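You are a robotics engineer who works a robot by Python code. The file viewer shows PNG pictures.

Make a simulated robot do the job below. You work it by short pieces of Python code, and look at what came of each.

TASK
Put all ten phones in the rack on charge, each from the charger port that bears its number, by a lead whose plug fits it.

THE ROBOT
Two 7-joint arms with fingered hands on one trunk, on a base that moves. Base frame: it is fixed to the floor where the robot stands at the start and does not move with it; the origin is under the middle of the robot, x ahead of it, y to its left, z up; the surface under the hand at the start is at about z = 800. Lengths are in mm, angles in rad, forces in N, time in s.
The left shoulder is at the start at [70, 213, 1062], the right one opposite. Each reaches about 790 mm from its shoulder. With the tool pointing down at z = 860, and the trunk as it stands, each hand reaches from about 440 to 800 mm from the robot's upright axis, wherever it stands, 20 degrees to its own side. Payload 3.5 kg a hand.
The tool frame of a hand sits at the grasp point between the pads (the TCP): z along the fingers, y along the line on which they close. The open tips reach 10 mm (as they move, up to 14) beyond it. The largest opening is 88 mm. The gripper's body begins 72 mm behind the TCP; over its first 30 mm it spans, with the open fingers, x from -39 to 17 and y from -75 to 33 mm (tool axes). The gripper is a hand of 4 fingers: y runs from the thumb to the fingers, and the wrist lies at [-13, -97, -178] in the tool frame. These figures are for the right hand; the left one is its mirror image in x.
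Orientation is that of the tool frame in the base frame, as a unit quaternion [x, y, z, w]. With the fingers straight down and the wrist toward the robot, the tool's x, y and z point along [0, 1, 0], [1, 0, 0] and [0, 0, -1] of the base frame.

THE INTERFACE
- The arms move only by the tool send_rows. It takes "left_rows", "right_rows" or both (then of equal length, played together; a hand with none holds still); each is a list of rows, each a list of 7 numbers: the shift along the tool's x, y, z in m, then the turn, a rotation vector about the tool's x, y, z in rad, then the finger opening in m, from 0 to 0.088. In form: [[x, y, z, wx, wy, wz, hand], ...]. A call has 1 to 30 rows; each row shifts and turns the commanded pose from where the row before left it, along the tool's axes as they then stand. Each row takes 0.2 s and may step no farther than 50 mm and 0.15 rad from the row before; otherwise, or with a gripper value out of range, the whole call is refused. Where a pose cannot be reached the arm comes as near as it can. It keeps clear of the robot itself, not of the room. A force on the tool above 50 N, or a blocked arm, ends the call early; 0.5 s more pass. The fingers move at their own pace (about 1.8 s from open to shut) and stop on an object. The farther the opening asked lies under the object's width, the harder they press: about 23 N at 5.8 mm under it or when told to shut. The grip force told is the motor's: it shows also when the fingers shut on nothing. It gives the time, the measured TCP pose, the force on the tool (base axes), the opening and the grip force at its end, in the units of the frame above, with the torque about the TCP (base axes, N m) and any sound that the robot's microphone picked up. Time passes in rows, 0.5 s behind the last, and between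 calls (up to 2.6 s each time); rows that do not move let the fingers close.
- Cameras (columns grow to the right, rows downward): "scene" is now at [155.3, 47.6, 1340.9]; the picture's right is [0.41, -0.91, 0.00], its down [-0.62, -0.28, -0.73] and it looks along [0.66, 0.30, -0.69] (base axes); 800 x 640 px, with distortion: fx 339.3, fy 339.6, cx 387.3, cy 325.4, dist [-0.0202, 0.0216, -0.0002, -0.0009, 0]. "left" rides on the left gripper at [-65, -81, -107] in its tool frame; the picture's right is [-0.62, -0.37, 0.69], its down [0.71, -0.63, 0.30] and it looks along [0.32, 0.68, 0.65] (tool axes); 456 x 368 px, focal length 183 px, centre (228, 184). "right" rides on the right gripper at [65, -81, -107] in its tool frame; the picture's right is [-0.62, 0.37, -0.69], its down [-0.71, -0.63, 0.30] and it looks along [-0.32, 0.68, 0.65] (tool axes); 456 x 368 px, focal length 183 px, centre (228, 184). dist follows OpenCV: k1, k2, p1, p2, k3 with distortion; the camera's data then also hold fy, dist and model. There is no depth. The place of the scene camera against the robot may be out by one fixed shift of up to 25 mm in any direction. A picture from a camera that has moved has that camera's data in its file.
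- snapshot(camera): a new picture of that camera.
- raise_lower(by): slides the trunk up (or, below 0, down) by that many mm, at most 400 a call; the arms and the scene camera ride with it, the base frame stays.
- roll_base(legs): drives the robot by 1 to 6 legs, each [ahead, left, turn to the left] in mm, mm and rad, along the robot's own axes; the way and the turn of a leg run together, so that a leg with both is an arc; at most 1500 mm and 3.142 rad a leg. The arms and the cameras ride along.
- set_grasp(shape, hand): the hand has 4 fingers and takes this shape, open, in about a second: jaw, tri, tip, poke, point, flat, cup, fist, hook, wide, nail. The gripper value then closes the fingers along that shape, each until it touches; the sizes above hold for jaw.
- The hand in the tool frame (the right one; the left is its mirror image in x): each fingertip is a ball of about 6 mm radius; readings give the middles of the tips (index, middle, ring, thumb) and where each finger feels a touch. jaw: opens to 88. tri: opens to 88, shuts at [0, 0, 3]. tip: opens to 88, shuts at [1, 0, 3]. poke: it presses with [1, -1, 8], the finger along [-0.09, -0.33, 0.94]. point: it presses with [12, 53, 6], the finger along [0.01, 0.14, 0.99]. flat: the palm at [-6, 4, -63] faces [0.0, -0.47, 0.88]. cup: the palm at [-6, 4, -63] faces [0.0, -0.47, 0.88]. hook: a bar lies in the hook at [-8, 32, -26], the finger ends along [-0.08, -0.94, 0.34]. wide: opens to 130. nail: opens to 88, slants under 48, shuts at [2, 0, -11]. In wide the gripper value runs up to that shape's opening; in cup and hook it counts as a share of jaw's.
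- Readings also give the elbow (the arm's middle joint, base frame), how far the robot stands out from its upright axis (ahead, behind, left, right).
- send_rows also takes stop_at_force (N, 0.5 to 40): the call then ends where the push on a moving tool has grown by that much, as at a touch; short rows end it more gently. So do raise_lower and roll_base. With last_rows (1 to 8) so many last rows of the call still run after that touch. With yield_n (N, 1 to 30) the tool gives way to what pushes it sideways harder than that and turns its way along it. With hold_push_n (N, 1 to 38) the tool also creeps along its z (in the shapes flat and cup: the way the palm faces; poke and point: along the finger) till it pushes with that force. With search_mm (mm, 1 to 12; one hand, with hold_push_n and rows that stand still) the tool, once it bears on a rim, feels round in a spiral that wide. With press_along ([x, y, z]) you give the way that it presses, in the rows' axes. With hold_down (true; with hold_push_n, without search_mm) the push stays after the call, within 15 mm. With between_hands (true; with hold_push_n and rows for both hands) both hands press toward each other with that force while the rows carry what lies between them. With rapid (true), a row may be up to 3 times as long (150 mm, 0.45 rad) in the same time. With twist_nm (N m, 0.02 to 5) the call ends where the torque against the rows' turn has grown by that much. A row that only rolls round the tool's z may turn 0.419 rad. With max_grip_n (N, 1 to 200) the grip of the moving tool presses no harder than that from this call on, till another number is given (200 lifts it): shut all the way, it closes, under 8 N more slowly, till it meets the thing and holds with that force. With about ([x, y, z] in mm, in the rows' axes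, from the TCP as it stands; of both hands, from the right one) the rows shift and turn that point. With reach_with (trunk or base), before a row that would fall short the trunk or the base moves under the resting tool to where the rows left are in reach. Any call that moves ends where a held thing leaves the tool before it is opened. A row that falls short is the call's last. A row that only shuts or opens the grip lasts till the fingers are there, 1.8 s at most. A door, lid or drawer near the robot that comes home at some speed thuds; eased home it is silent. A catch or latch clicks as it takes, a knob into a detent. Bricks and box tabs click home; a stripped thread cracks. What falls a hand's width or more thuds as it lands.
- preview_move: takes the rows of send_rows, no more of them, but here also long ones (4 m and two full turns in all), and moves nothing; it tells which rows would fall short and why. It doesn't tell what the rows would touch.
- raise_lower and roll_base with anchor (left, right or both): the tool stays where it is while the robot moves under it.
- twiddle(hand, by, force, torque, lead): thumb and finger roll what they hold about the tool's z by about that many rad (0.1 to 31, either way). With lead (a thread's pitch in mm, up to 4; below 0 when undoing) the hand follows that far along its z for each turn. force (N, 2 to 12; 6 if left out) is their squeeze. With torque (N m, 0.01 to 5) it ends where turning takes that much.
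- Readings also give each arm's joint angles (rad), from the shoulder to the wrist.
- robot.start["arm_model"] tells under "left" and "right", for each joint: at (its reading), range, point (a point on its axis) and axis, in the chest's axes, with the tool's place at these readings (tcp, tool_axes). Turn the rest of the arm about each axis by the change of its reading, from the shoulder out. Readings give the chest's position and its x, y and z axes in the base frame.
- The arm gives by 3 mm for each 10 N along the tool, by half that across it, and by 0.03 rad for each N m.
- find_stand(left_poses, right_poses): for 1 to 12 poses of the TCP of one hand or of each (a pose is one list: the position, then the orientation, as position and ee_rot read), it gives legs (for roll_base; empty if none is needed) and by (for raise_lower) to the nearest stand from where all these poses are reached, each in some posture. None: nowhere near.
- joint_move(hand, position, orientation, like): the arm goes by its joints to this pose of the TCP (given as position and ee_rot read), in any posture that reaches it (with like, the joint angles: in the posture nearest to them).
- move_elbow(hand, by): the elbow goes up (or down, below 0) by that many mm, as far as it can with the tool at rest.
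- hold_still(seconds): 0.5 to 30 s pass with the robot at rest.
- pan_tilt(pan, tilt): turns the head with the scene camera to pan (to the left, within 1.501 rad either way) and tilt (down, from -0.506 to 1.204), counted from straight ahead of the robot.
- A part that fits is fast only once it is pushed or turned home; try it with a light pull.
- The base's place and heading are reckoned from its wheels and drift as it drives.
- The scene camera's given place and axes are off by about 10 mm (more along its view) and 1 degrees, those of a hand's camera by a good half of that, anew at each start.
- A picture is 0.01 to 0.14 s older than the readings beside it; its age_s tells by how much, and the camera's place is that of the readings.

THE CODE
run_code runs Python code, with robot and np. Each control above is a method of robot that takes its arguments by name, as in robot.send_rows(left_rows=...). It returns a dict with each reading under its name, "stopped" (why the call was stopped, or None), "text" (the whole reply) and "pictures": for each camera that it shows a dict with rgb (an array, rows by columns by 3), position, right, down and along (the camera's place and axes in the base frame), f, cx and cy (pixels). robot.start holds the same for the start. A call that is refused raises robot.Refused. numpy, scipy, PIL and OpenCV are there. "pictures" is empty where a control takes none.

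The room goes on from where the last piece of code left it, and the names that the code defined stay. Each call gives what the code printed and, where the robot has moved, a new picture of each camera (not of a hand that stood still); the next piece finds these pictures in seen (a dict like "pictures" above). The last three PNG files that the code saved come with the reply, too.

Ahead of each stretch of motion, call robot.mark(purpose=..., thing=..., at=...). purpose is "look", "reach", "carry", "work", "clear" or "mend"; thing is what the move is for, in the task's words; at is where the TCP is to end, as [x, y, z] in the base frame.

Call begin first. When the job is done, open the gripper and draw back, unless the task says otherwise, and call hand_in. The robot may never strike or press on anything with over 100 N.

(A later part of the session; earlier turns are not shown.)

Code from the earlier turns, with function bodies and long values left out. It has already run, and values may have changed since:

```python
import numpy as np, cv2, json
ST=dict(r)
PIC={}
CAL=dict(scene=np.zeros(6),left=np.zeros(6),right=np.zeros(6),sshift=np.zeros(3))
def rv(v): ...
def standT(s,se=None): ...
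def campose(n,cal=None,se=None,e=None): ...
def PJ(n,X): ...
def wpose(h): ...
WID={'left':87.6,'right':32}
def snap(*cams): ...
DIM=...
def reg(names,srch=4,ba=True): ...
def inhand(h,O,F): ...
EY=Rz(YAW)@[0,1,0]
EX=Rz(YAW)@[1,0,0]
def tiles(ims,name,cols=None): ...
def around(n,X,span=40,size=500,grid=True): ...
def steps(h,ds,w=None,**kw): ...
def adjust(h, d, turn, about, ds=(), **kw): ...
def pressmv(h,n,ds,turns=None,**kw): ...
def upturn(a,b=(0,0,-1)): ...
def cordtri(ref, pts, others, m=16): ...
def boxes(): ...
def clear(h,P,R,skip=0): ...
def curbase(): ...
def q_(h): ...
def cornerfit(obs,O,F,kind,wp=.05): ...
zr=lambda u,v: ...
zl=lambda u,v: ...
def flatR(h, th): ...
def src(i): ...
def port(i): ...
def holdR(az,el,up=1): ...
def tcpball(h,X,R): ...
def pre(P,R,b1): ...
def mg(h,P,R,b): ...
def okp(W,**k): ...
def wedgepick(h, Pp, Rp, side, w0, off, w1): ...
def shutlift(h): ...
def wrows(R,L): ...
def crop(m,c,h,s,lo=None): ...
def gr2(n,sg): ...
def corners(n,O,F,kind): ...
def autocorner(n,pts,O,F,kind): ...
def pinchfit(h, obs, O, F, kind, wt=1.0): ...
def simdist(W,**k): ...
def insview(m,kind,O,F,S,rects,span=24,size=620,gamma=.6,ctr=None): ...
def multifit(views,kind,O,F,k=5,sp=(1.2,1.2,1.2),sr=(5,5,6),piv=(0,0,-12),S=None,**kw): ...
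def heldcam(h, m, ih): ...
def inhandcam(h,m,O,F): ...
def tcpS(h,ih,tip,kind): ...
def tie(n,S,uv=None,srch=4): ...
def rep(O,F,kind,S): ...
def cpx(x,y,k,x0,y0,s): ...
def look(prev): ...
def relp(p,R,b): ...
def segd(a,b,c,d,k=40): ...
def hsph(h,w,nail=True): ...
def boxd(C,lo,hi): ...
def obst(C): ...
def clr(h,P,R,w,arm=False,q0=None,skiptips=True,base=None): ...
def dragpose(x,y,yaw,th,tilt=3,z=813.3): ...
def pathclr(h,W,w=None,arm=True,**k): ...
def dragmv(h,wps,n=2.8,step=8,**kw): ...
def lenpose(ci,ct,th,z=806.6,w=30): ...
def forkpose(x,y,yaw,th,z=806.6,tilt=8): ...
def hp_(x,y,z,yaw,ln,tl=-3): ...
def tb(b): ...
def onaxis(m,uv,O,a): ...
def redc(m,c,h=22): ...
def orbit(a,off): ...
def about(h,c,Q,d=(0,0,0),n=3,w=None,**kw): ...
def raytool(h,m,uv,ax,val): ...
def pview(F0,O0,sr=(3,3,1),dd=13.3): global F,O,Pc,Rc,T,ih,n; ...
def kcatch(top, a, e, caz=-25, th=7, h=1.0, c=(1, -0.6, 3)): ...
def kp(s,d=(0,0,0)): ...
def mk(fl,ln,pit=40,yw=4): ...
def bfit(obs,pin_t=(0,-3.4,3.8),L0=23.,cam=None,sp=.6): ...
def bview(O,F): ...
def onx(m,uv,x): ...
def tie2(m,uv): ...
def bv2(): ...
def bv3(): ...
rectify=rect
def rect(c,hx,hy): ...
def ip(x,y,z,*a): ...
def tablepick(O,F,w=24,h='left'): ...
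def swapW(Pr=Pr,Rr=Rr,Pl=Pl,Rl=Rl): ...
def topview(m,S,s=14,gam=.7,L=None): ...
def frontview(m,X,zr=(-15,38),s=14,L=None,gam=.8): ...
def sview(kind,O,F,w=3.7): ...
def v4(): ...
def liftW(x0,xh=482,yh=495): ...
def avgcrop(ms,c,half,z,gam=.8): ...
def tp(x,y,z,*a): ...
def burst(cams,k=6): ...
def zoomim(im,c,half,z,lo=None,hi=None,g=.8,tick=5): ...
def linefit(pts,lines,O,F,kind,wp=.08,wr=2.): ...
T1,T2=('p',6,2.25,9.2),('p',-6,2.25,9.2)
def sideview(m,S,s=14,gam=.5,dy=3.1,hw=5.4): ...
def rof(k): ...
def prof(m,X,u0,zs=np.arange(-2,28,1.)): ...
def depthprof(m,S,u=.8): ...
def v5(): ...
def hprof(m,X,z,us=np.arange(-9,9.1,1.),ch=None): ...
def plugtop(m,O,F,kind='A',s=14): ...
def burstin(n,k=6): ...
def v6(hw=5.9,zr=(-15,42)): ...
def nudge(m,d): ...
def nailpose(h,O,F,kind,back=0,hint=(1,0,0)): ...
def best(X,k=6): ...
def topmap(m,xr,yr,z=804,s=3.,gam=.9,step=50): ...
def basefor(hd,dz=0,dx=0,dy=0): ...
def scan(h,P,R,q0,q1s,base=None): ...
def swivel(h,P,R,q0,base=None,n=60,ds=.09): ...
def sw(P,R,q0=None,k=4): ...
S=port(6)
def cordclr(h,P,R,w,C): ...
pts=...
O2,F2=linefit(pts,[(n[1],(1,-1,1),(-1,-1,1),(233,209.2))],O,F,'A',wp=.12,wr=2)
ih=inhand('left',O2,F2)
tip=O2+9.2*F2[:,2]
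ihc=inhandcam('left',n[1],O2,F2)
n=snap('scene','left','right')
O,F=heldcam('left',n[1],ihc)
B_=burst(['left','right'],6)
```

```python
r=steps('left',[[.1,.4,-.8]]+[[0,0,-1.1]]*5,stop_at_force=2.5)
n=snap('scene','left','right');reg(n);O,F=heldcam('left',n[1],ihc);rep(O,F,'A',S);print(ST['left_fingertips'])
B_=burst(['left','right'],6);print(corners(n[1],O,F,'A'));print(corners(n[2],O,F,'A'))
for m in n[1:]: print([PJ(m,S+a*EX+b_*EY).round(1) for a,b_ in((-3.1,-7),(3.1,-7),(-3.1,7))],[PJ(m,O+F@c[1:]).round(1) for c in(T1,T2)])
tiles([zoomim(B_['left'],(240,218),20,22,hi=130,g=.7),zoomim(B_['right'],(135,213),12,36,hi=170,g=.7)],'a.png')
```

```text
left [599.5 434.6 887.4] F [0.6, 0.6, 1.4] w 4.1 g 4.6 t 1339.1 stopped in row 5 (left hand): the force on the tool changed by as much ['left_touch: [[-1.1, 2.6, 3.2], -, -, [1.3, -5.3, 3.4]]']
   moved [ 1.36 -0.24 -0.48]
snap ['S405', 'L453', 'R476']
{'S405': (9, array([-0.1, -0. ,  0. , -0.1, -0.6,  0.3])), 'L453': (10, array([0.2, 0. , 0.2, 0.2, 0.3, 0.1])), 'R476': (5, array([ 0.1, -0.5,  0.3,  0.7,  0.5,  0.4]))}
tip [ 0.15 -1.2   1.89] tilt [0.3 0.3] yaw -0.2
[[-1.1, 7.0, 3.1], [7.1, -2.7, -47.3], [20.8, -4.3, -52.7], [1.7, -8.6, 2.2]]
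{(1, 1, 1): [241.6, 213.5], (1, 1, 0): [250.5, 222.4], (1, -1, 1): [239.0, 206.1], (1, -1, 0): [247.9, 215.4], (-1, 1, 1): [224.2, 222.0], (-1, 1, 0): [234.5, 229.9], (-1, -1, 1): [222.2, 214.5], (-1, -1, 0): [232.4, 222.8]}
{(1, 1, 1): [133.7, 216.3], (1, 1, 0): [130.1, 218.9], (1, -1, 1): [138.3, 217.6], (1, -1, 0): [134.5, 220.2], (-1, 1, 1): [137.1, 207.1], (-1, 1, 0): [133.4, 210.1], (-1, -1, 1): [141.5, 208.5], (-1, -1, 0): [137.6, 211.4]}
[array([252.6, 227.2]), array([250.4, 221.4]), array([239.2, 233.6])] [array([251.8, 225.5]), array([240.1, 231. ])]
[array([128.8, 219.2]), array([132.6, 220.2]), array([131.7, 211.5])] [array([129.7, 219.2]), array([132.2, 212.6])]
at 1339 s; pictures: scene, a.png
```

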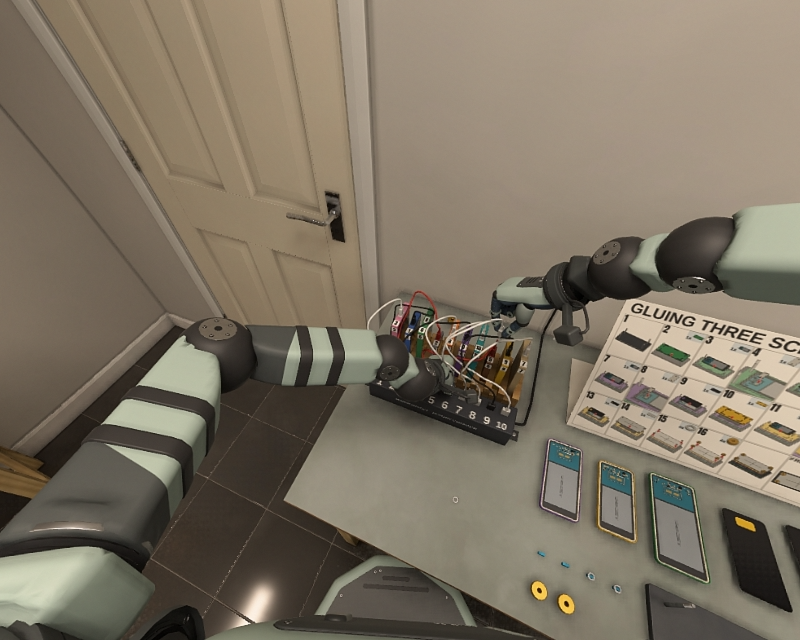

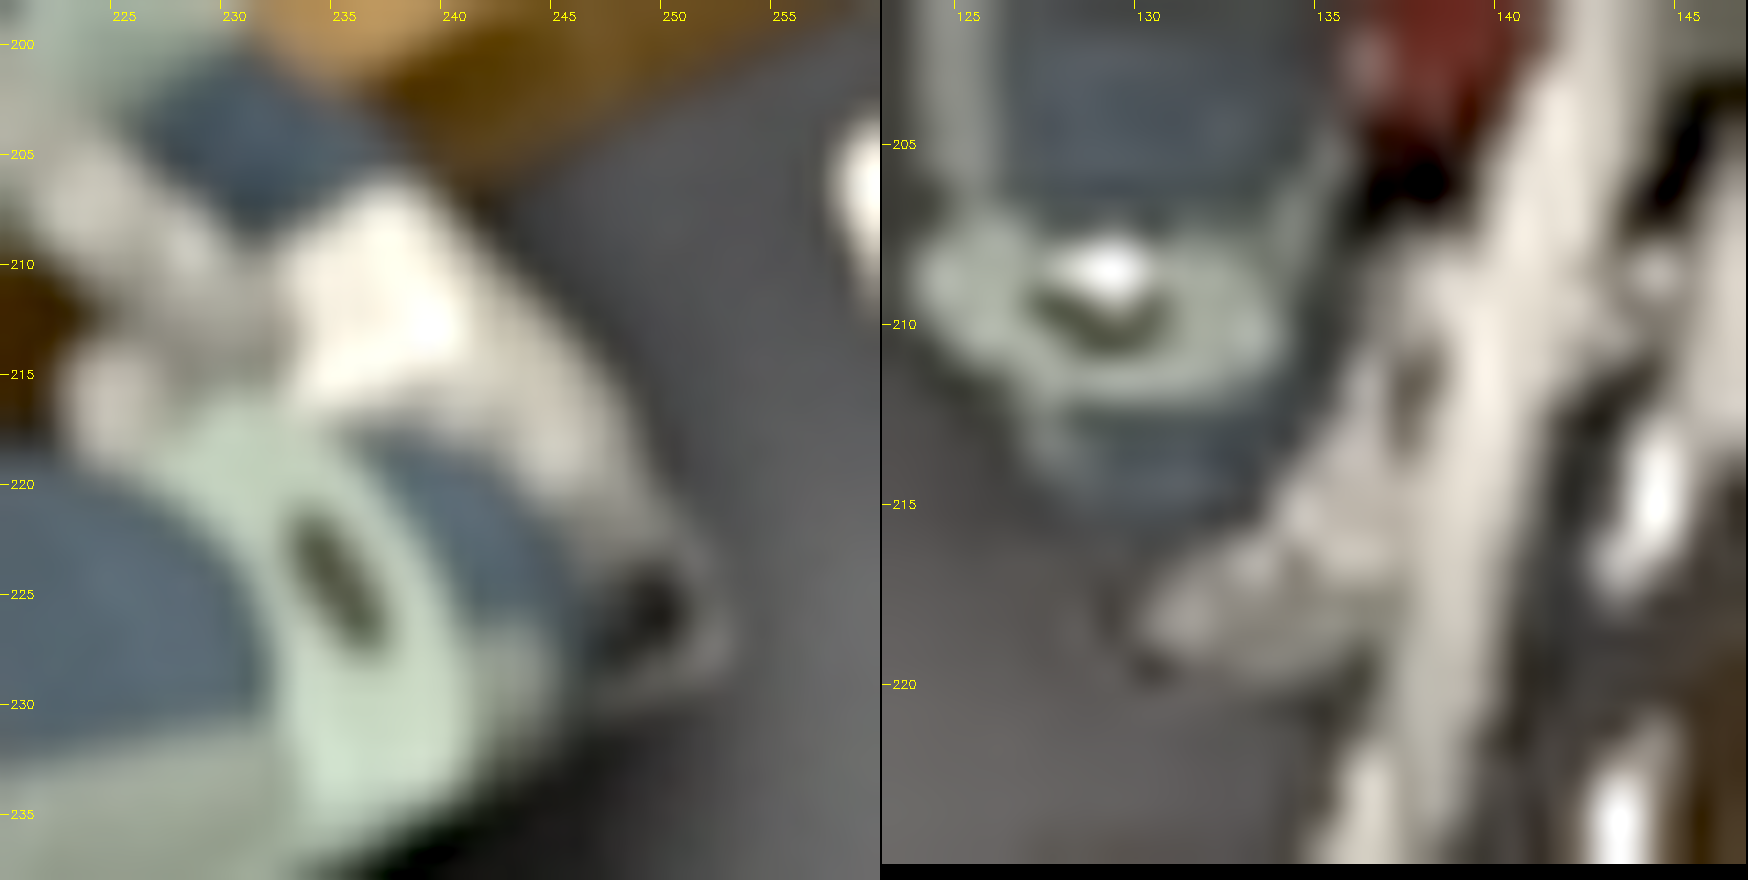

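```python
Rc,tc=campose(n[1]);ray=O-tc;ray/=np.linalg.norm(ray);O3=O+ray*2.4;rep(O3,F,'A',S);ih=inhand('left',O3,F);print('pinch',ih[0]-12.5*ih[1][:,2]);ihc=inhandcam('left',n[1],O3,F)
r=steps('left',[[0,0,1.8],[-1.0,0,.3],[0,0,0],[0,0,0]])
n=snap('scene','left','right');reg(n);O,F=heldcam('left',n[1],ihc);rep(O,F,'A',S);print(ST['left_fingertips'])
B_=burst(['left','right'],6);print(corners(n[1],O,F,'A'));print(corners(n[2],O,F,'A'))
for m in n[1:]: print([PJ(m,S+a*EX+b_*EY).round(1) for a,b_ in((-3.1,-7),(3.1,-7),(-3.1,7))],[PJ(m,O+F@c[1:]).round(1) for c in(T1,T2)])
tiles([zoomim(B_['left'],(240,218),20,22,hi=130,g=.7),zoomim(B_['right'],(135,213),12,36,hi=170,g=.7)],'a.png')
```

```text
tip [ 1.26 -0.61 -0.16] tilt [0.3 0.3] yaw -0.2
in hand left [ 5.15 -0.51 15.74] axis [0.33 0.02 0.94] width [-0.93 -0.17  0.33]
pinch [ 1.01 -0.74  3.95]
left [598.8 435.2 888.7] F [1.1, 0.1, 0.8] w 4.1 g 4.0 t 1339.9  ['left_mean force: [0.27, 0.54, 1.12]', 'left_touch: [[-1.3, 3.5, 3.5], -, -, [1.0, -4.9, 3.1]]']
   moved [0.29 0.51 0.98]
snap ['S406', 'L454', 'R477']
{'S406': (9, array([-0.1, -0. , -0. , -0.2, -0.5,  0.3])), 'L454': (9, array([ 0.5,  0.3, -0.7, -0.3,  0.5,  0. ])), 'R477': (5, array([ 0.1, -0.5,  0.3,  0.7,  0.5,  0.5]))}
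tip [ 0.27 -0.49  0.95] tilt [0.3 0.3] yaw -0.2
[[-1.1, 7.0, 3.1], [7.1, -2.7, -47.3], [20.8, -4.3, -52.7], [1.7, -8.6, 2.2]]
{(1, 1, 1): [241.6, 213.6], (1, 1, 0): [250.4, 222.4], (1, -1, 1): [239.1, 206.3], (1, -1, 0): [247.8, 215.5], (-1, 1, 1): [224.5, 222.0], (-1, 1, 0): [234.6, 229.8], (-1, -1, 1): [222.5, 214.6], (-1, -1, 0): [232.6, 222.8]}
{(1, 1, 1): [133.8, 216.0], (1, 1, 0): [130.1, 218.7], (1, -1, 1): [138.4, 217.3], (1, -1, 0): [134.6, 219.9], (-1, 1, 1): [137.1, 206.9], (-1, 1, 0): [133.4, 209.9], (-1, -1, 1): [141.5, 208.3], (-1, -1, 0): [137.7, 211.2]}
[array([252.8, 226.6]), array([250.7, 220.9]), array([239.5, 232.9])] [array([251.6, 225.5]), array([240.1, 230.9])]
[array([128.8, 219.2]), array([132.6, 220.3]), array([131.7, 211.6])] [array([129.8, 219. ]), array([132.2, 212.4])]
at 1340 s; pictures: scene, a.png
```

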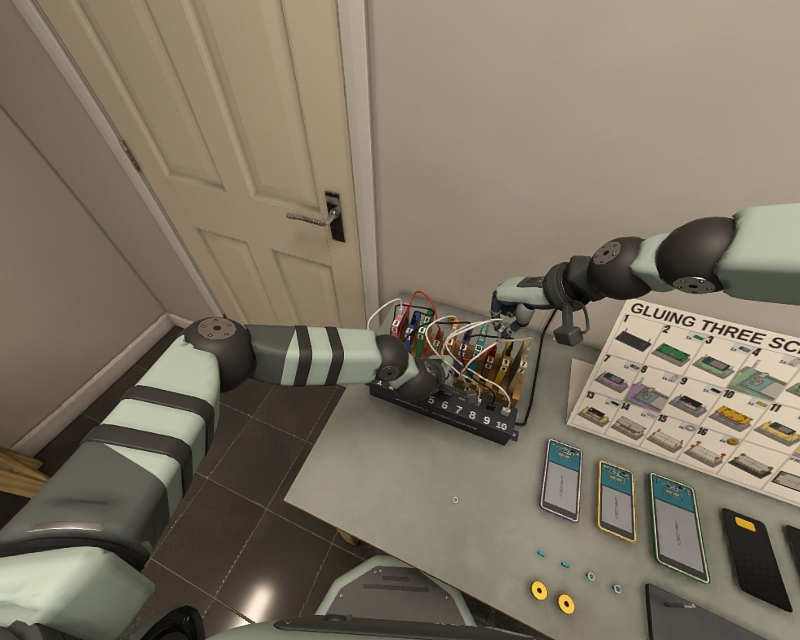

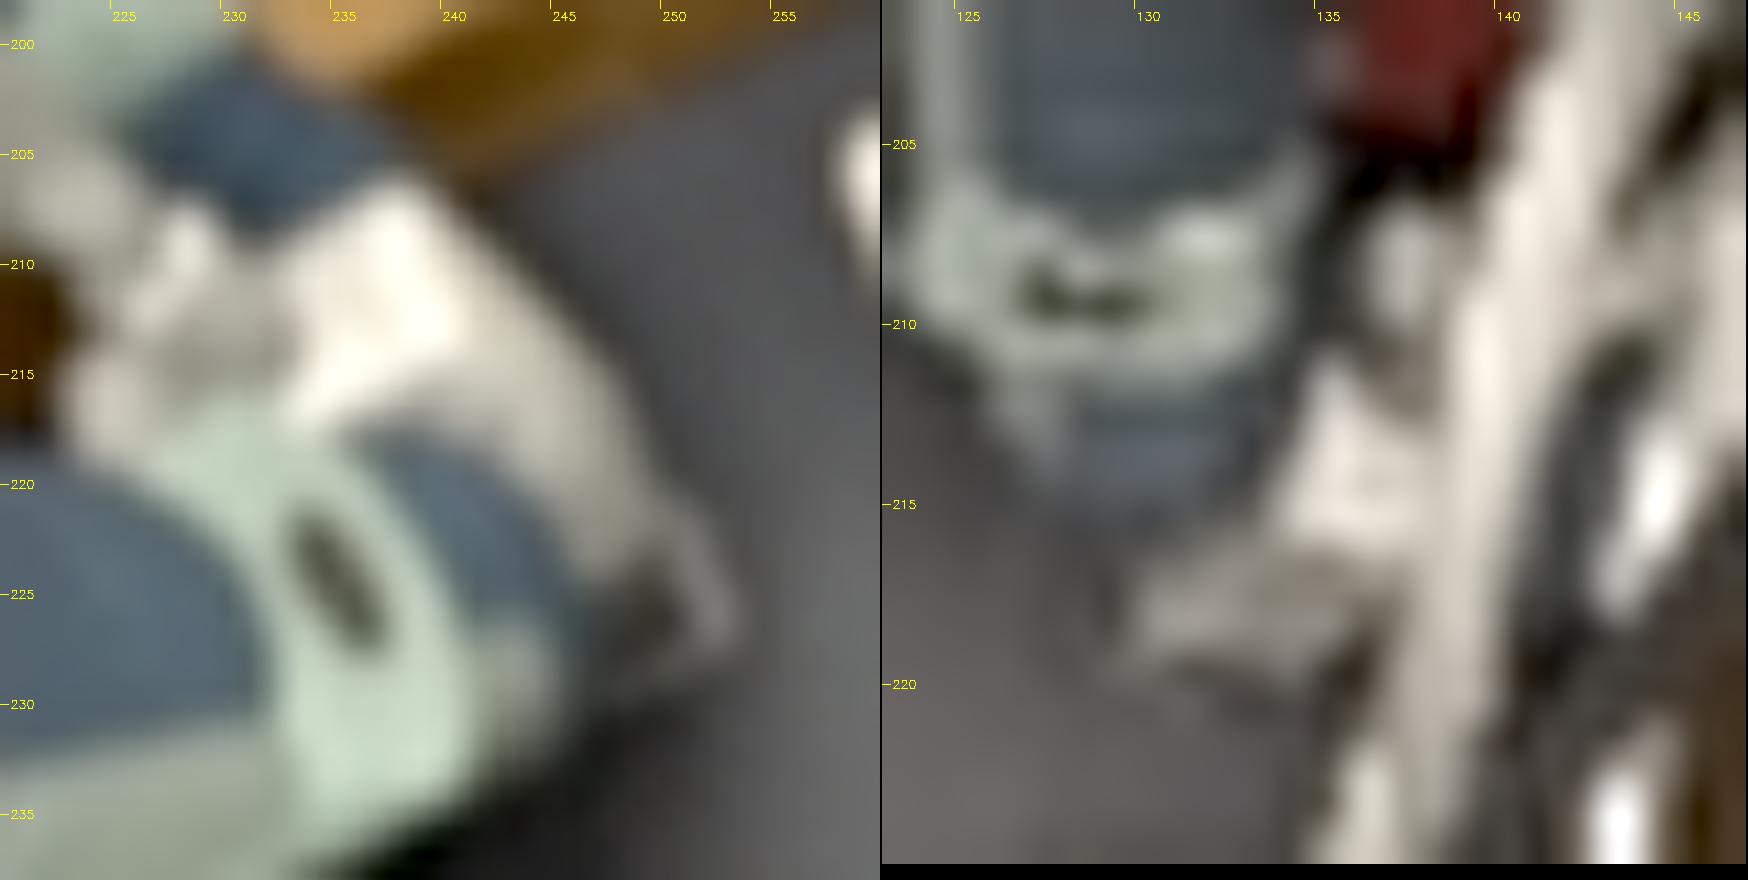

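```python
r=steps('left',[[-.35,.15,-.7]]+[[-.05,0,-1.0]]*6,stop_at_force=3)
n=snap('scene','left','right');reg(n);O,F=heldcam('left',n[1],ihc);rep(O,F,'A',S);print(ST['left_fingertips'])
B_=burst(['left','right'],6);print(corners(n[1],O,F,'A'));print(corners(n[2],O,F,'A'))
for m in n[1:]: print([PJ(m,S+a*EX+b_*EY).round(1) for a,b_ in((-3.1,-7),(3.1,-7),(-3.1,7))],[PJ(m,O+F@c[1:]).round(1) for c in(T1,T2)])
tiles([zoomim(B_['left'],(240,218),20,22,hi=130,g=.7),zoomim(B_['right'],(135,213),12,36,hi=170,g=.7)],'a.png')
```

```text
left [596.7 435.9 886.3] F [0.9, 1.0, 1.5] w 4.1 g 3.6 t 1341.5 stopped in row 5 (left hand): the force on the tool changed by as much ['left_touch: [[-1.4, 2.8, 3.1], -, -, [0.8, -5.0, 3.4]]']
   moved [-1.81  0.78 -2.12]
snap ['S407', 'L455', 'R478']
{'S407': (9, array([-0.1, -0. , -0. , -0.2, -0.6,  0.3])), 'L455': (9, array([-0. , -1.1, -0.4,  0.3, -0.4, -0.6])), 'R478': (5, array([ 0.1, -0.4,  0.3,  0.7,  0.5,  0.4]))}
tip [ 0.03  0.22 -0.42] tilt [0.4 0.2] yaw -0.2
[[-1.1, 7.0, 3.1], [7.1, -2.7, -47.3], [20.8, -4.3, -52.7], [1.7, -8.6, 2.2]]
{(1, 1, 1): [241.6, 213.6], (1, 1, 0): [250.4, 222.4], (1, -1, 1): [239.1, 206.3], (1, -1, 0): [247.8, 215.5], (-1, 1, 1): [224.5, 222.0], (-1, 1, 0): [234.6, 229.8], (-1, -1, 1): [222.5, 214.6], (-1, -1, 0): [232.6, 222.8]}
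{(1, 1, 1): [133.5, 215.7], (1, 1, 0): [129.9, 218.4], (1, -1, 1): [138.1, 217.0], (1, -1, 0): [134.3, 219.6], (-1, 1, 1): [136.8, 206.6], (-1, 1, 0): [133.2, 209.6], (-1, -1, 1): [141.2, 208.0], (-1, -1, 0): [137.4, 210.9]}
[array([252.9, 225.6]), array([250.8, 219.8]), array([239.5, 231.9])] [array([251.6, 225.5]), array([240.1, 230.9])]
[array([128.8, 219.2]), array([132.6, 220.2]), array([131.7, 211.5])] [array([129.5, 218.7]), array([132. , 212.1])]
at 1342 s; pictures: scene, a.png
```

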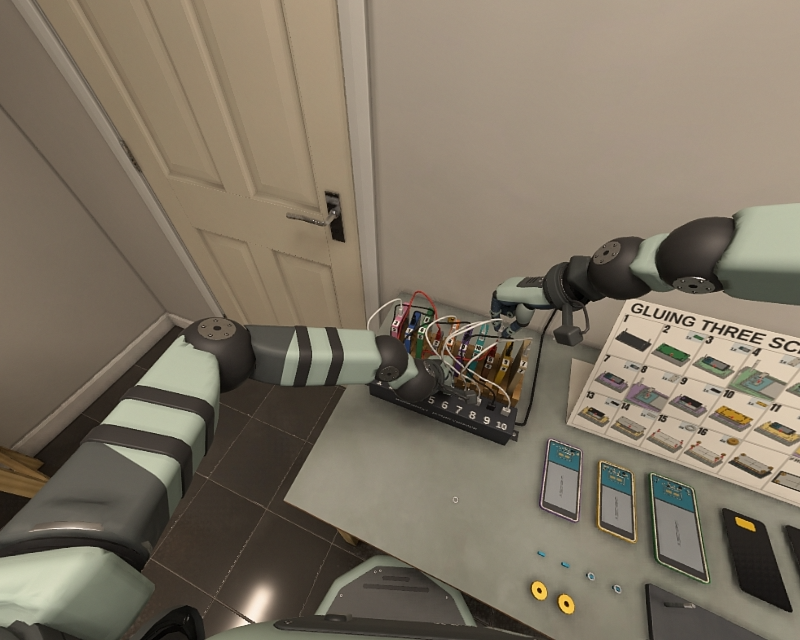

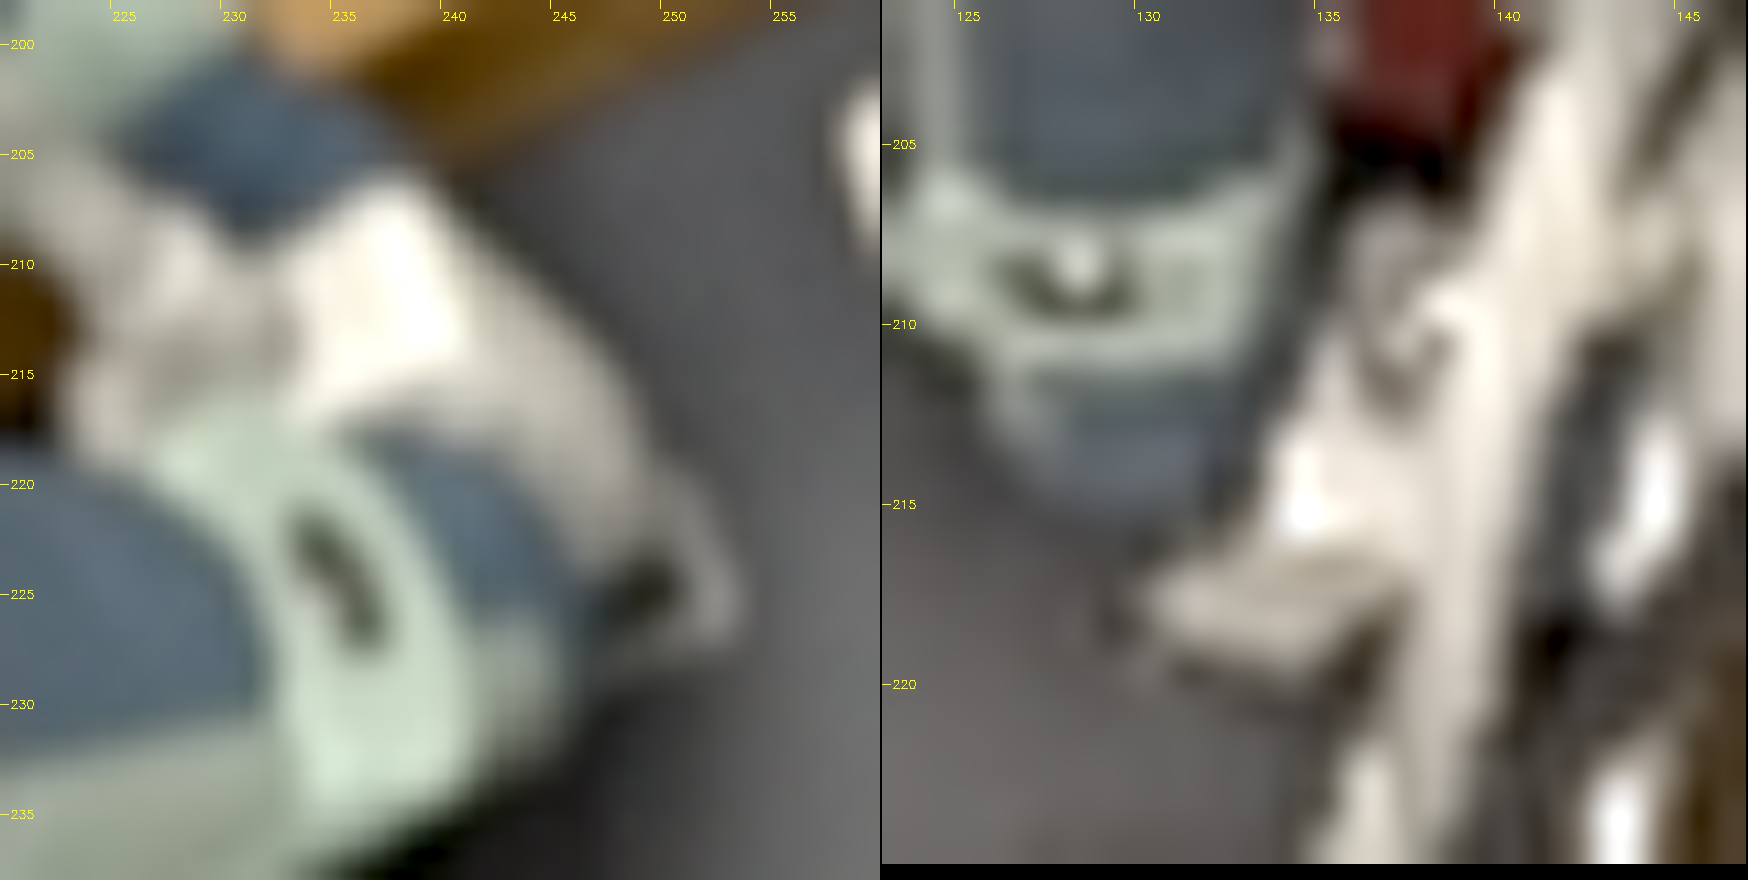

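```python
def camtcp(m):
    Rc,tc=campose(m);c=CAL['left'];P=PIC[m]
    R0=P['R']@rv(c[3:]/1000);t0=P['t']+P['R']@c[:3];Rs,ts=standT(P['stand']);R0=Rs@R0;t0=Rs@t0+ts;Ph,Rh_=P['hands']['left']
    return Rc@(R0.T@(Ph-t0))+tc
ims=[]
for k in (8,7,6):
    Sk=port(k);L=[m for m in PIC if m[0]=='L' and 'hands' in PIC[m] and int(m[1:])>330 and np.linalg.norm(PIC[m]['hands']['left'][0]-Sk-[0,0,22])<14]
    for m in L:
        st=PIC[m]['st'];print(k,m,(camtcp(m)-Sk).round(1),st.get('left_force'),st['left_grip_force'],st['left_fingertips'][0],st['left_fingertips'][3])
    if k!=6: ims+=[np.array(crop(m,(242,218),20,7)) for m in L[:6]]
tiles(ims,'a.png',6)
```

```text
8 L359 [-0.2  2.  31.5] None 9.0 [-0.4, 6.1, 3.2] [0.3, -8.8, 2.0]
8 L360 [ 1.2  2.9 25.9] None 8.6 [-0.4, 6.1, 3.2] [0.3, -8.8, 2.0]
8 L361 [ 1.3  2.8 22.2] None 8.7 [-1.2, 6.6, 3.9] [0.3, -8.8, 2.0]
8 L362 [ 1.   1.8 19.5] None 14.8 [-1.1, 6.2, 4.4] [0.2, -8.2, 2.0]
8 L363 [ 0.6  2.5 12.5] None 21.0 [-1.1, 6.2, 4.4] [-1.7, -6.8, 1.6]
8 L364 [-0.3  2.8 14.5] None 20.8 [-1.1, 6.2, 4.4] [0.3, -6.5, 2.0]
7 L416 [ 0.5  1.4 30.7] None 9.2 [-1.5, 8.1, 4.0] [-1.2, -7.6, 3.0]
7 L417 [-0.7  0.7 27.2] None 8.9 [-1.5, 8.1, 4.0] [-1.2, -7.6, 3.0]
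7 L418 [-0.4  0.3 23.7] None 9.2 [-1.5, 8.1, 4.0] [-1.2, -7.6, 3.0]
7 L419 [-0.6  0.8 21.2] None 14.8 [-1.6, 8.3, 4.0] [-1.2, -6.4, 3.6]
7 L420 [-0.5  1.  13.8] None 20.8 [-0.2, 6.7, 4.1] [-2.4, -7.2, 3.0]
7 L421 [-1.4  1.4 16.1] None 20.9 [-0.2, 6.7, 4.1] [-0.8, -7.5, 3.2]
6 L445 [ 2.7 -0.2 30.9] None 9.1 [-1.5, 6.7, 2.4] [-0.1, -9.4, 2.1]
6 L446 [ 3.   2.2 27.1] None 9.5 [-1.5, 6.7, 2.4] [-0.1, -9.4, 2.1]
6 L447 [ 1.1  1.6 26.5] None 8.9 [-1.5, 6.7, 2.4] [-0.1, -9.4, 2.1]
6 L448 [ 1.7  1.7 24.8] None 8.8 [-1.5, 6.7, 2.4] [-0.1, -9.4, 2.1]
6 L449 [ 2.1  0.7 25.3] None 11.8 [-1.9, 6.6, 3.2] [5.1, -7.3, 2.0]
6 L450 [ 1.3  0.6 28.2] None 4.3 [-1.1, 7.0, 3.1] [1.7, -8.6, 2.2]
6 L451 [ 1.6  0.8 28.3] None 3.8 [-1.1, 7.0, 3.1] [1.7, -8.6, 2.2]
6 L452 [ 1.1 -0.5 26. ] None 3.6 [-1.1, 7.0, 3.1] [1.7, -8.6, 2.2]
6 L453 [ 2.  -0.4 25.3] None 4.6 [-1.1, 7.0, 3.1] [1.7, -8.6, 2.2]
6 L454 [ 1.  -0.3 26.4] None 4.0 [-1.1, 7.0, 3.1] [1.7, -8.6, 2.2]
6 L455 [ 0.7  0.4 25.1] None 3.6 [-1.1, 7.0, 3.1] [1.7, -8.6, 2.2]
at 1342 s; pictures: a.png
```

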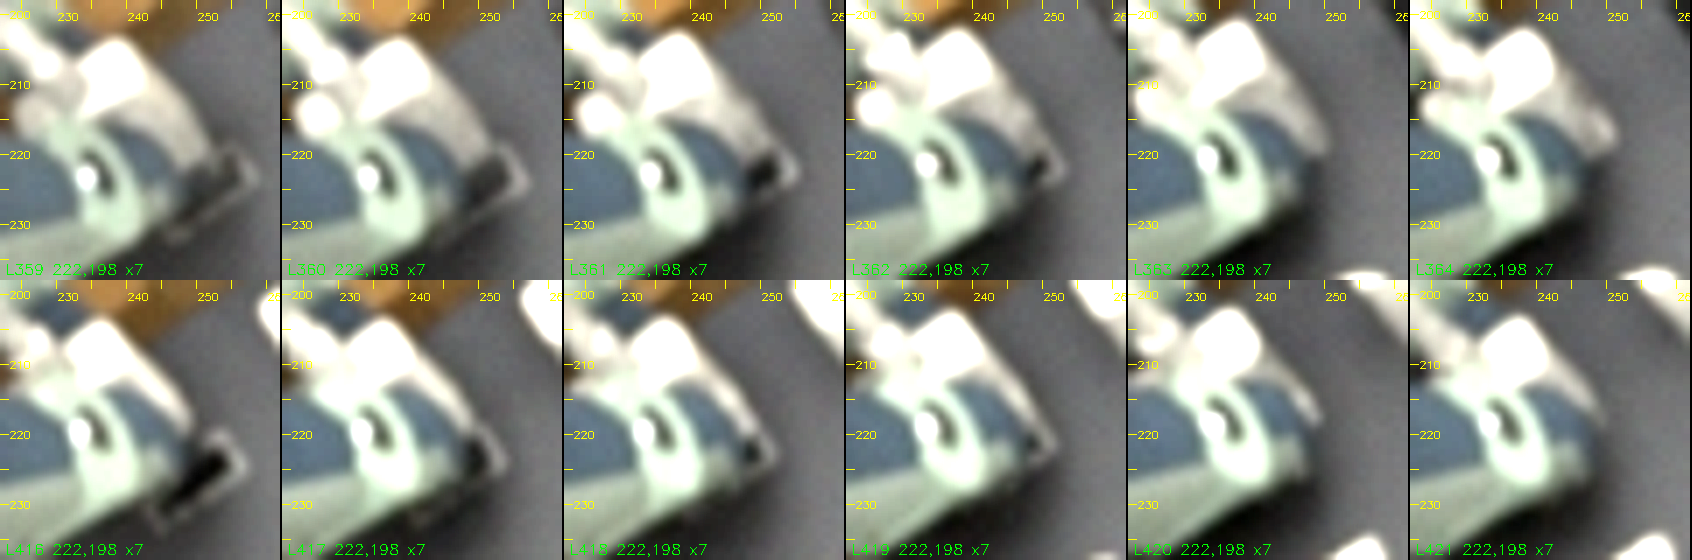

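```python
print([k for k in ST if 'left' in k])
for m in ['L416','L417','L418','L419','L420']+['L%d'%i for i in range(445,456)]:
    st=PIC[m]['st'];print(m,[st.get(k) for k in st if 'left' in k and ('force' in k or 'torque' in k) and 'grip' not in k])
n=snap('scene','left','right');reg(n);burstin(n,6)
tiles([cv2.resize(PIC[n[1]]['p']['rgb'][60:330,0:330],None,fx=3,fy=3,interpolation=cv2.INTER_CUBIC),cv2.resize(PIC[n[2]]['p']['rgb'][100:280,100:260],None,fx=4.5,fy=4.5,interpolation=cv2.INTER_CUBIC)],'a.png')
tiles([around(n[0],np.array([600,470,940.]),130,900,False)],'b.png')
```

```text
['left_position', 'left_ee_rot', 'left_contact_force', 'left_wrist_torque', 'left_width', 'left_grip_force', 'left_shape', 'left_fingertips', 'left_joint angles', 'left_elbow', 'trunk travel left (down, up)', "left joints allow a turn about the tool's z of", 'left_mean force', 'left_touch', 'stopped in row 8 (left hand)', 'the left tool went since the first touch', 'stopped in row 14 (left hand)', 'stopped in row 6 (left hand)', 'stopped in row 5 (left hand)', 'stopped in row 7 (left hand)', 'stopped in row 4 (left hand)']
L416 [[-0.4, -0.1, -1.5], [0.0, -0.03, -0.01], [-0.02, -0.03, -0.39]]
L417 [[0.5, 0.5, 0.6], [0.02, -0.02, 0.02], [-0.02, -0.03, -0.39]]
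L418 [[-0.2, -0.1, -0.9], [-0.03, 0.0, 0.03], [-0.02, -0.03, -0.39]]
L419 [[0.5, 0.3, 6.3], [0.03, -0.03, -0.01], [0.22, -0.1, 7.02]]
L420 [[-1.8, 0.5, 19.8], [-0.05, -0.01, 0.01], [-1.48, 0.1, 18.21]]
L445 [[-0.4, 0.3, 0.2], [0.01, 0.0, -0.03], [-0.15, 0.1, -0.16]]
L446 [[1.0, -0.1, 1.3], [0.03, 0.0, 0.01], [-0.15, 0.1, -0.16]]
L447 [[0.1, 0.3, -0.1], [0.0, -0.03, 0.01], [0.69, -0.08, 0.84]]
L448 [[0.1, -0.4, 1.0], [0.05, -0.02, 0.0], [0.69, -0.08, 0.84]]
L449 [[-0.1, 0.9, 2.9], [0.0, 0.0, -0.03], [0.71, 0.72, 3.82]]
L450 [[0.2, -0.6, -0.4], [0.0, 0.0, -0.01], [0.13, 0.03, -0.31]]
L451 [[0.4, 0.8, 0.5], [0.0, -0.01, -0.03], [0.68, 0.55, 0.4]]
L452 [[0.7, 1.2, 1.6], [0.02, 0.01, -0.02], [0.62, 0.5, 1.41]]
L453 [[0.6, 0.6, 1.4], [0.02, 0.0, -0.02], [0.62, 0.5, 1.41]]
L454 [[1.1, 0.1, 0.8], [0.04, 0.04, -0.03], [0.27, 0.54, 1.12]]
L455 [[0.9, 1.0, 1.5], [0.04, 0.02, -0.03], [0.27, 0.54, 1.12]]
snap ['S408', 'L456', 'R479']
{'S408': (9, array([-0.1, -0. , -0. , -0.2, -0.6,  0.3])), 'L456': (9, array([-0. , -1.1, -0.4,  0.3, -0.4, -0.6])), 'R479': (5, array([ 0.1, -0.4,  0.3,  0.6,  0.5,  0.4]))}
at 1342 s; pictures: a.png, b.png
```

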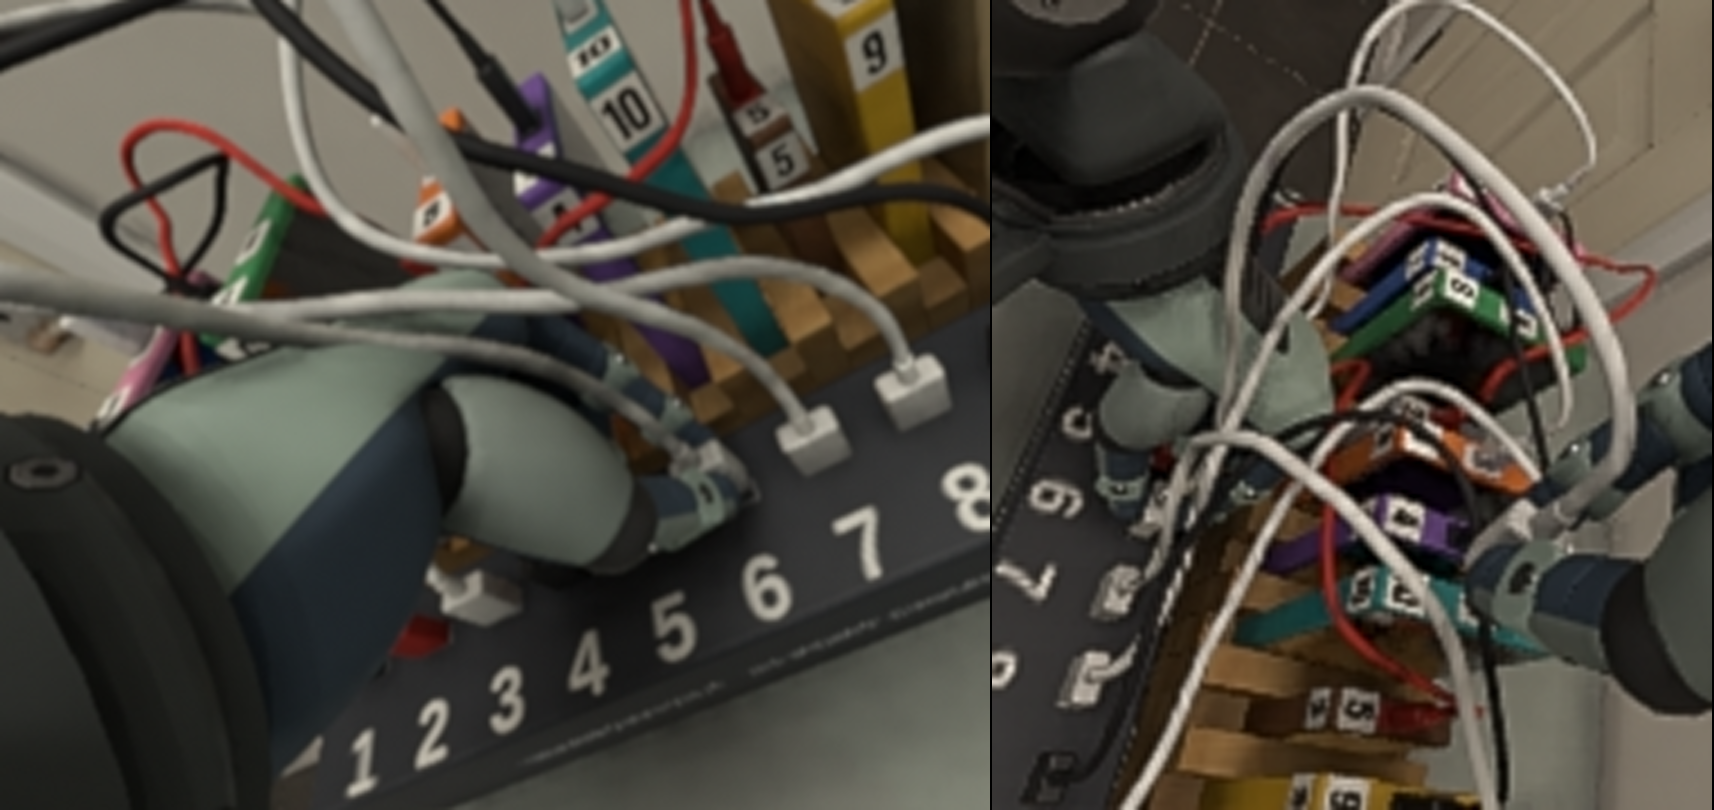

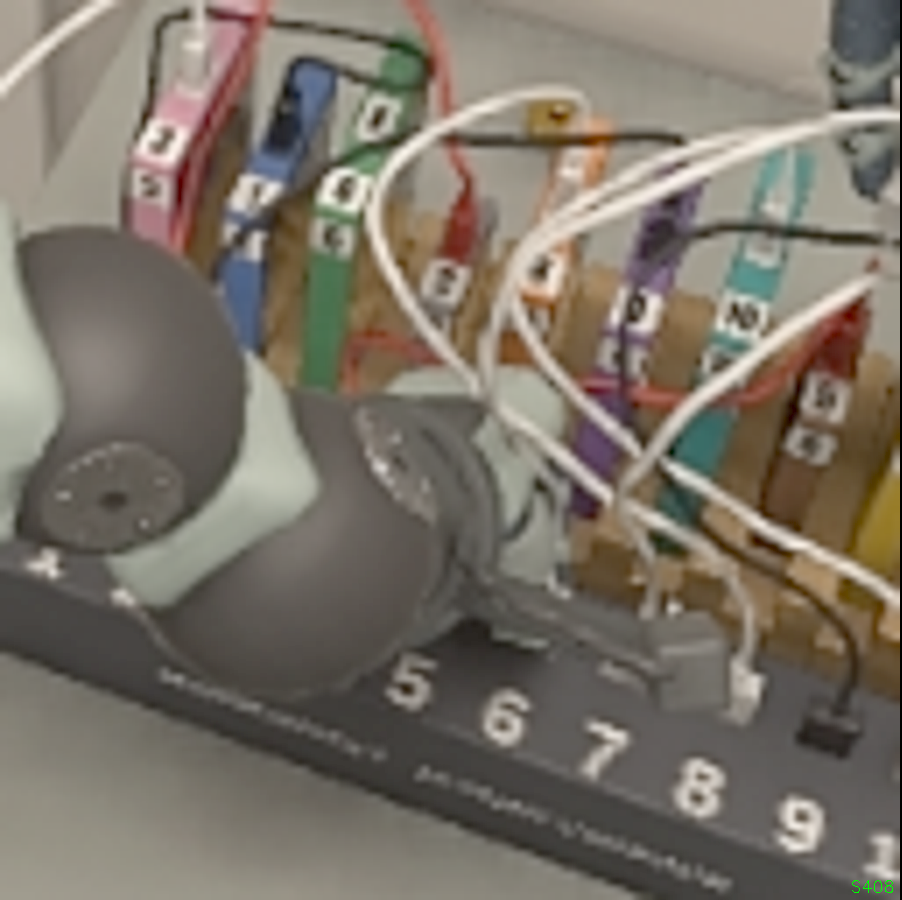

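```python
print(wpose('left')[0],ST['left_fingertips'],WID)
def toprect(m,Sk,tz):
    l,h=DIM['A']['W']/2,DIM['A']['T']/2
    a=rectify(m,Sk+[0,0,tz+29.0],-EY,EX,(-13,13),(-9,9),s=22,gam=1.3,lines=[((-l,-h),(l,-h)),((-l,h),(l,h)),((-l,-h),(-l,h)),((l,-h),(l,h))])
    b_=rectify(m,Sk,-EY,EX,(-13,13),(-9,9),s=22,gam=.6,lines=[((-7,-3.1),(7,-3.1)),((7,-3.1),(7,3.1))])
    return np.concatenate([a,b_],0)
tiles([toprect('L361',port(8),-1.2),toprect('L418',port(7),-1.3),toprect(n[1],S,-.4)],'a.png',3)
tiles([toprect('L362',port(8),-3.9),toprect('L448',S,0),toprect('L453',S,0)],'b.png',3)
```

```text
[596.7  435.89 886.3 ] [[-1.1, 7.0, 3.1], [7.1, -2.7, -47.3], [20.8, -4.3, -52.7], [1.7, -8.6, 2.2]] {'left': 0, 'right': 0}
at 1342 s; pictures: a.png, b.png
```

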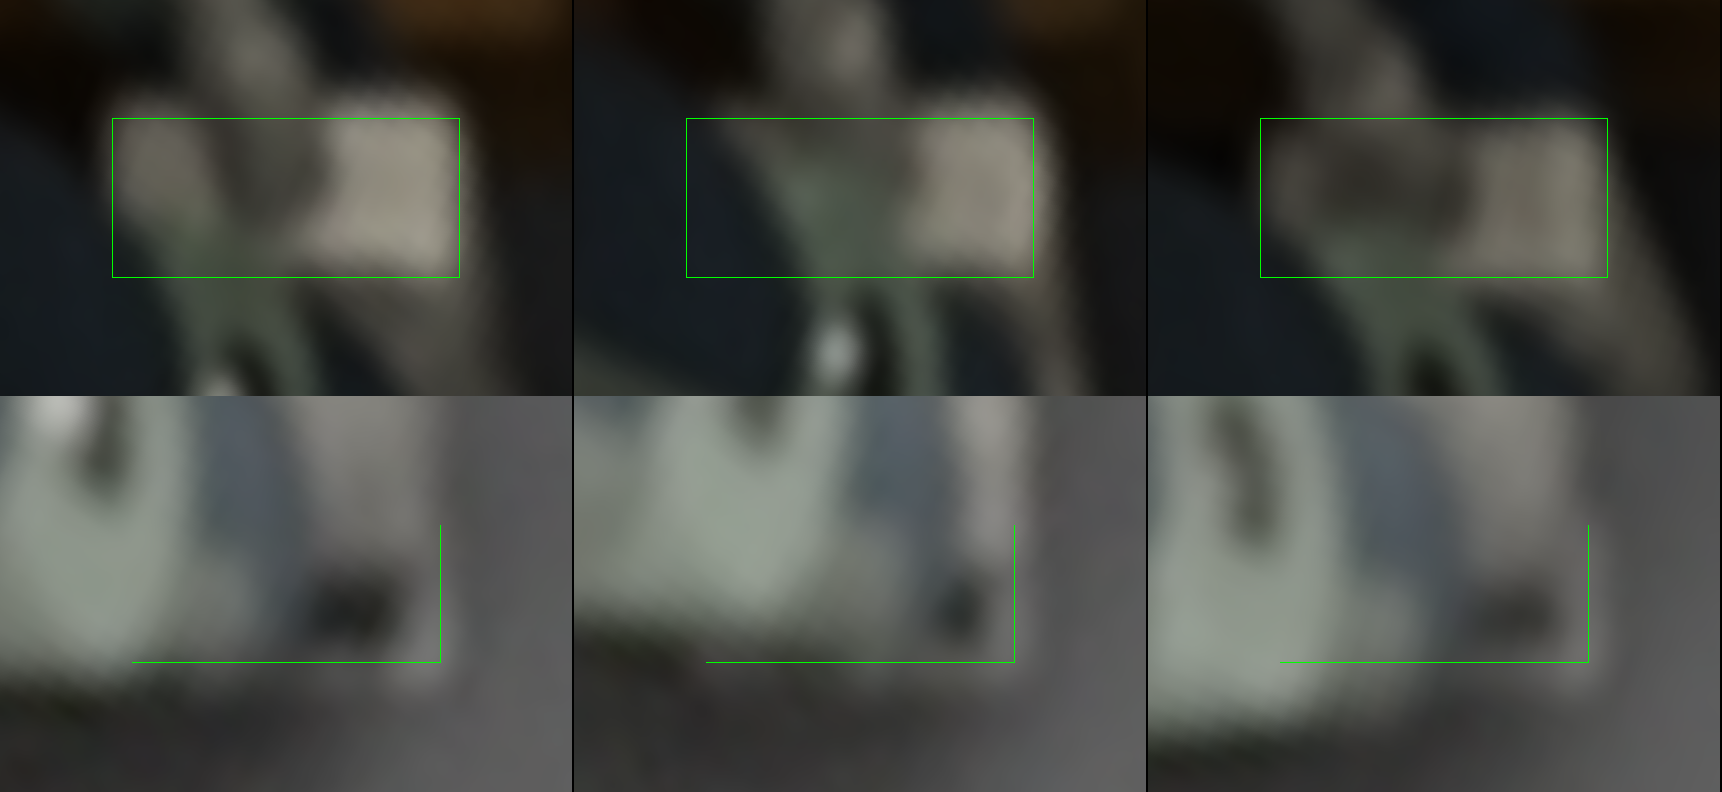

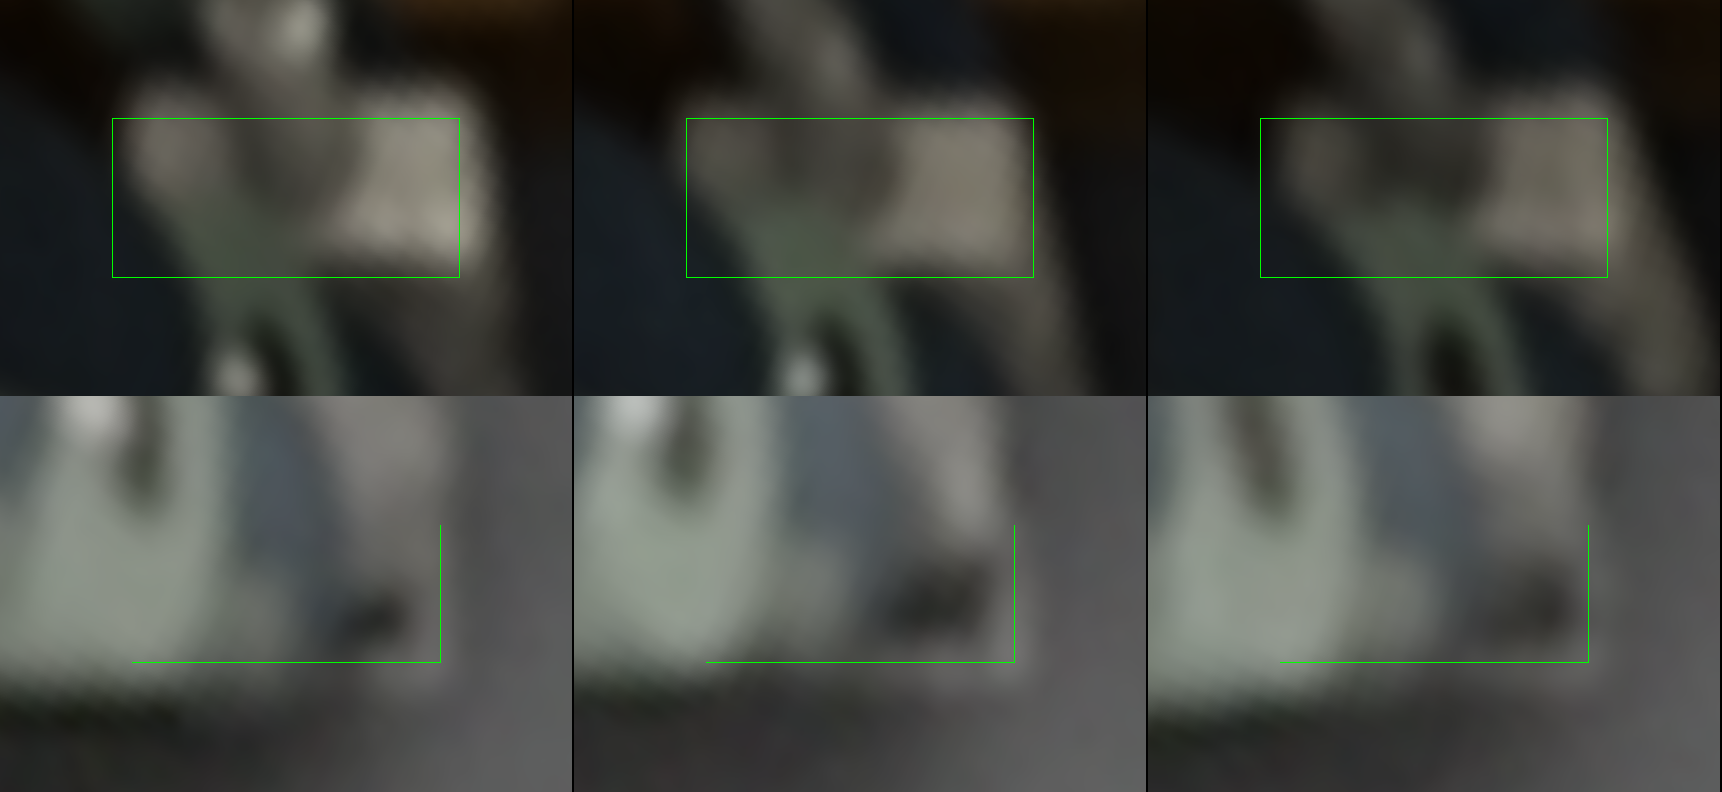

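```python
r=pressmv('left',6,[[0,0,0]]*5,max_grip_n=6);print(ST['left_fingertips'],ST['left_wrist_torque'])
n=snap('scene','left','right');reg(n);O,F=heldcam('left',n[1],ihc);rep(O,F,'A',S);print(camtcp(n[1])-S)
burstin(n[1:],6)
tiles([toprect(n[1],S,-.4),crop(n[1],(240,218),20,19),crop(n[2],(135,213),12,32)],'a.png',3)
```

```text
left [597.8 434.4 885.6] F [0.3, 1.2, 5.3] w 1.9 g 5.5 t 1342.8  ['left_mean force: [0.39, 1.05, 4.28]', 'left_touch: [[0.5, 3.1, 3.4], -, -, [0.9, -5.1, 2.4]]']
   moved [ 1.09 -1.51 -0.7 ]
[[-1.1, 7.0, 3.1], [7.2, -2.3, -48.9], [21.7, -2.8, -55.0], [2.2, -8.3, 2.0]] [0.02, -0.01, -0.03]
snap ['S409', 'L457', 'R480']
{'S409': (9, array([-0.1,  0. , -0. , -0.1, -0.4,  0.3])), 'L457': (9, array([-0.2,  0.6, -0.2, -0.7, -0.3, -0.5])), 'R480': (5, array([ 0. , -0.6,  0.2,  0.8,  0.3,  0.6]))}
tip [ 0.16  0.08 -1.6 ] tilt [0.6 0.2] yaw -0.2
[ 0.79  0.29 23.88]
at 1343 s; pictures: scene, a.png
```

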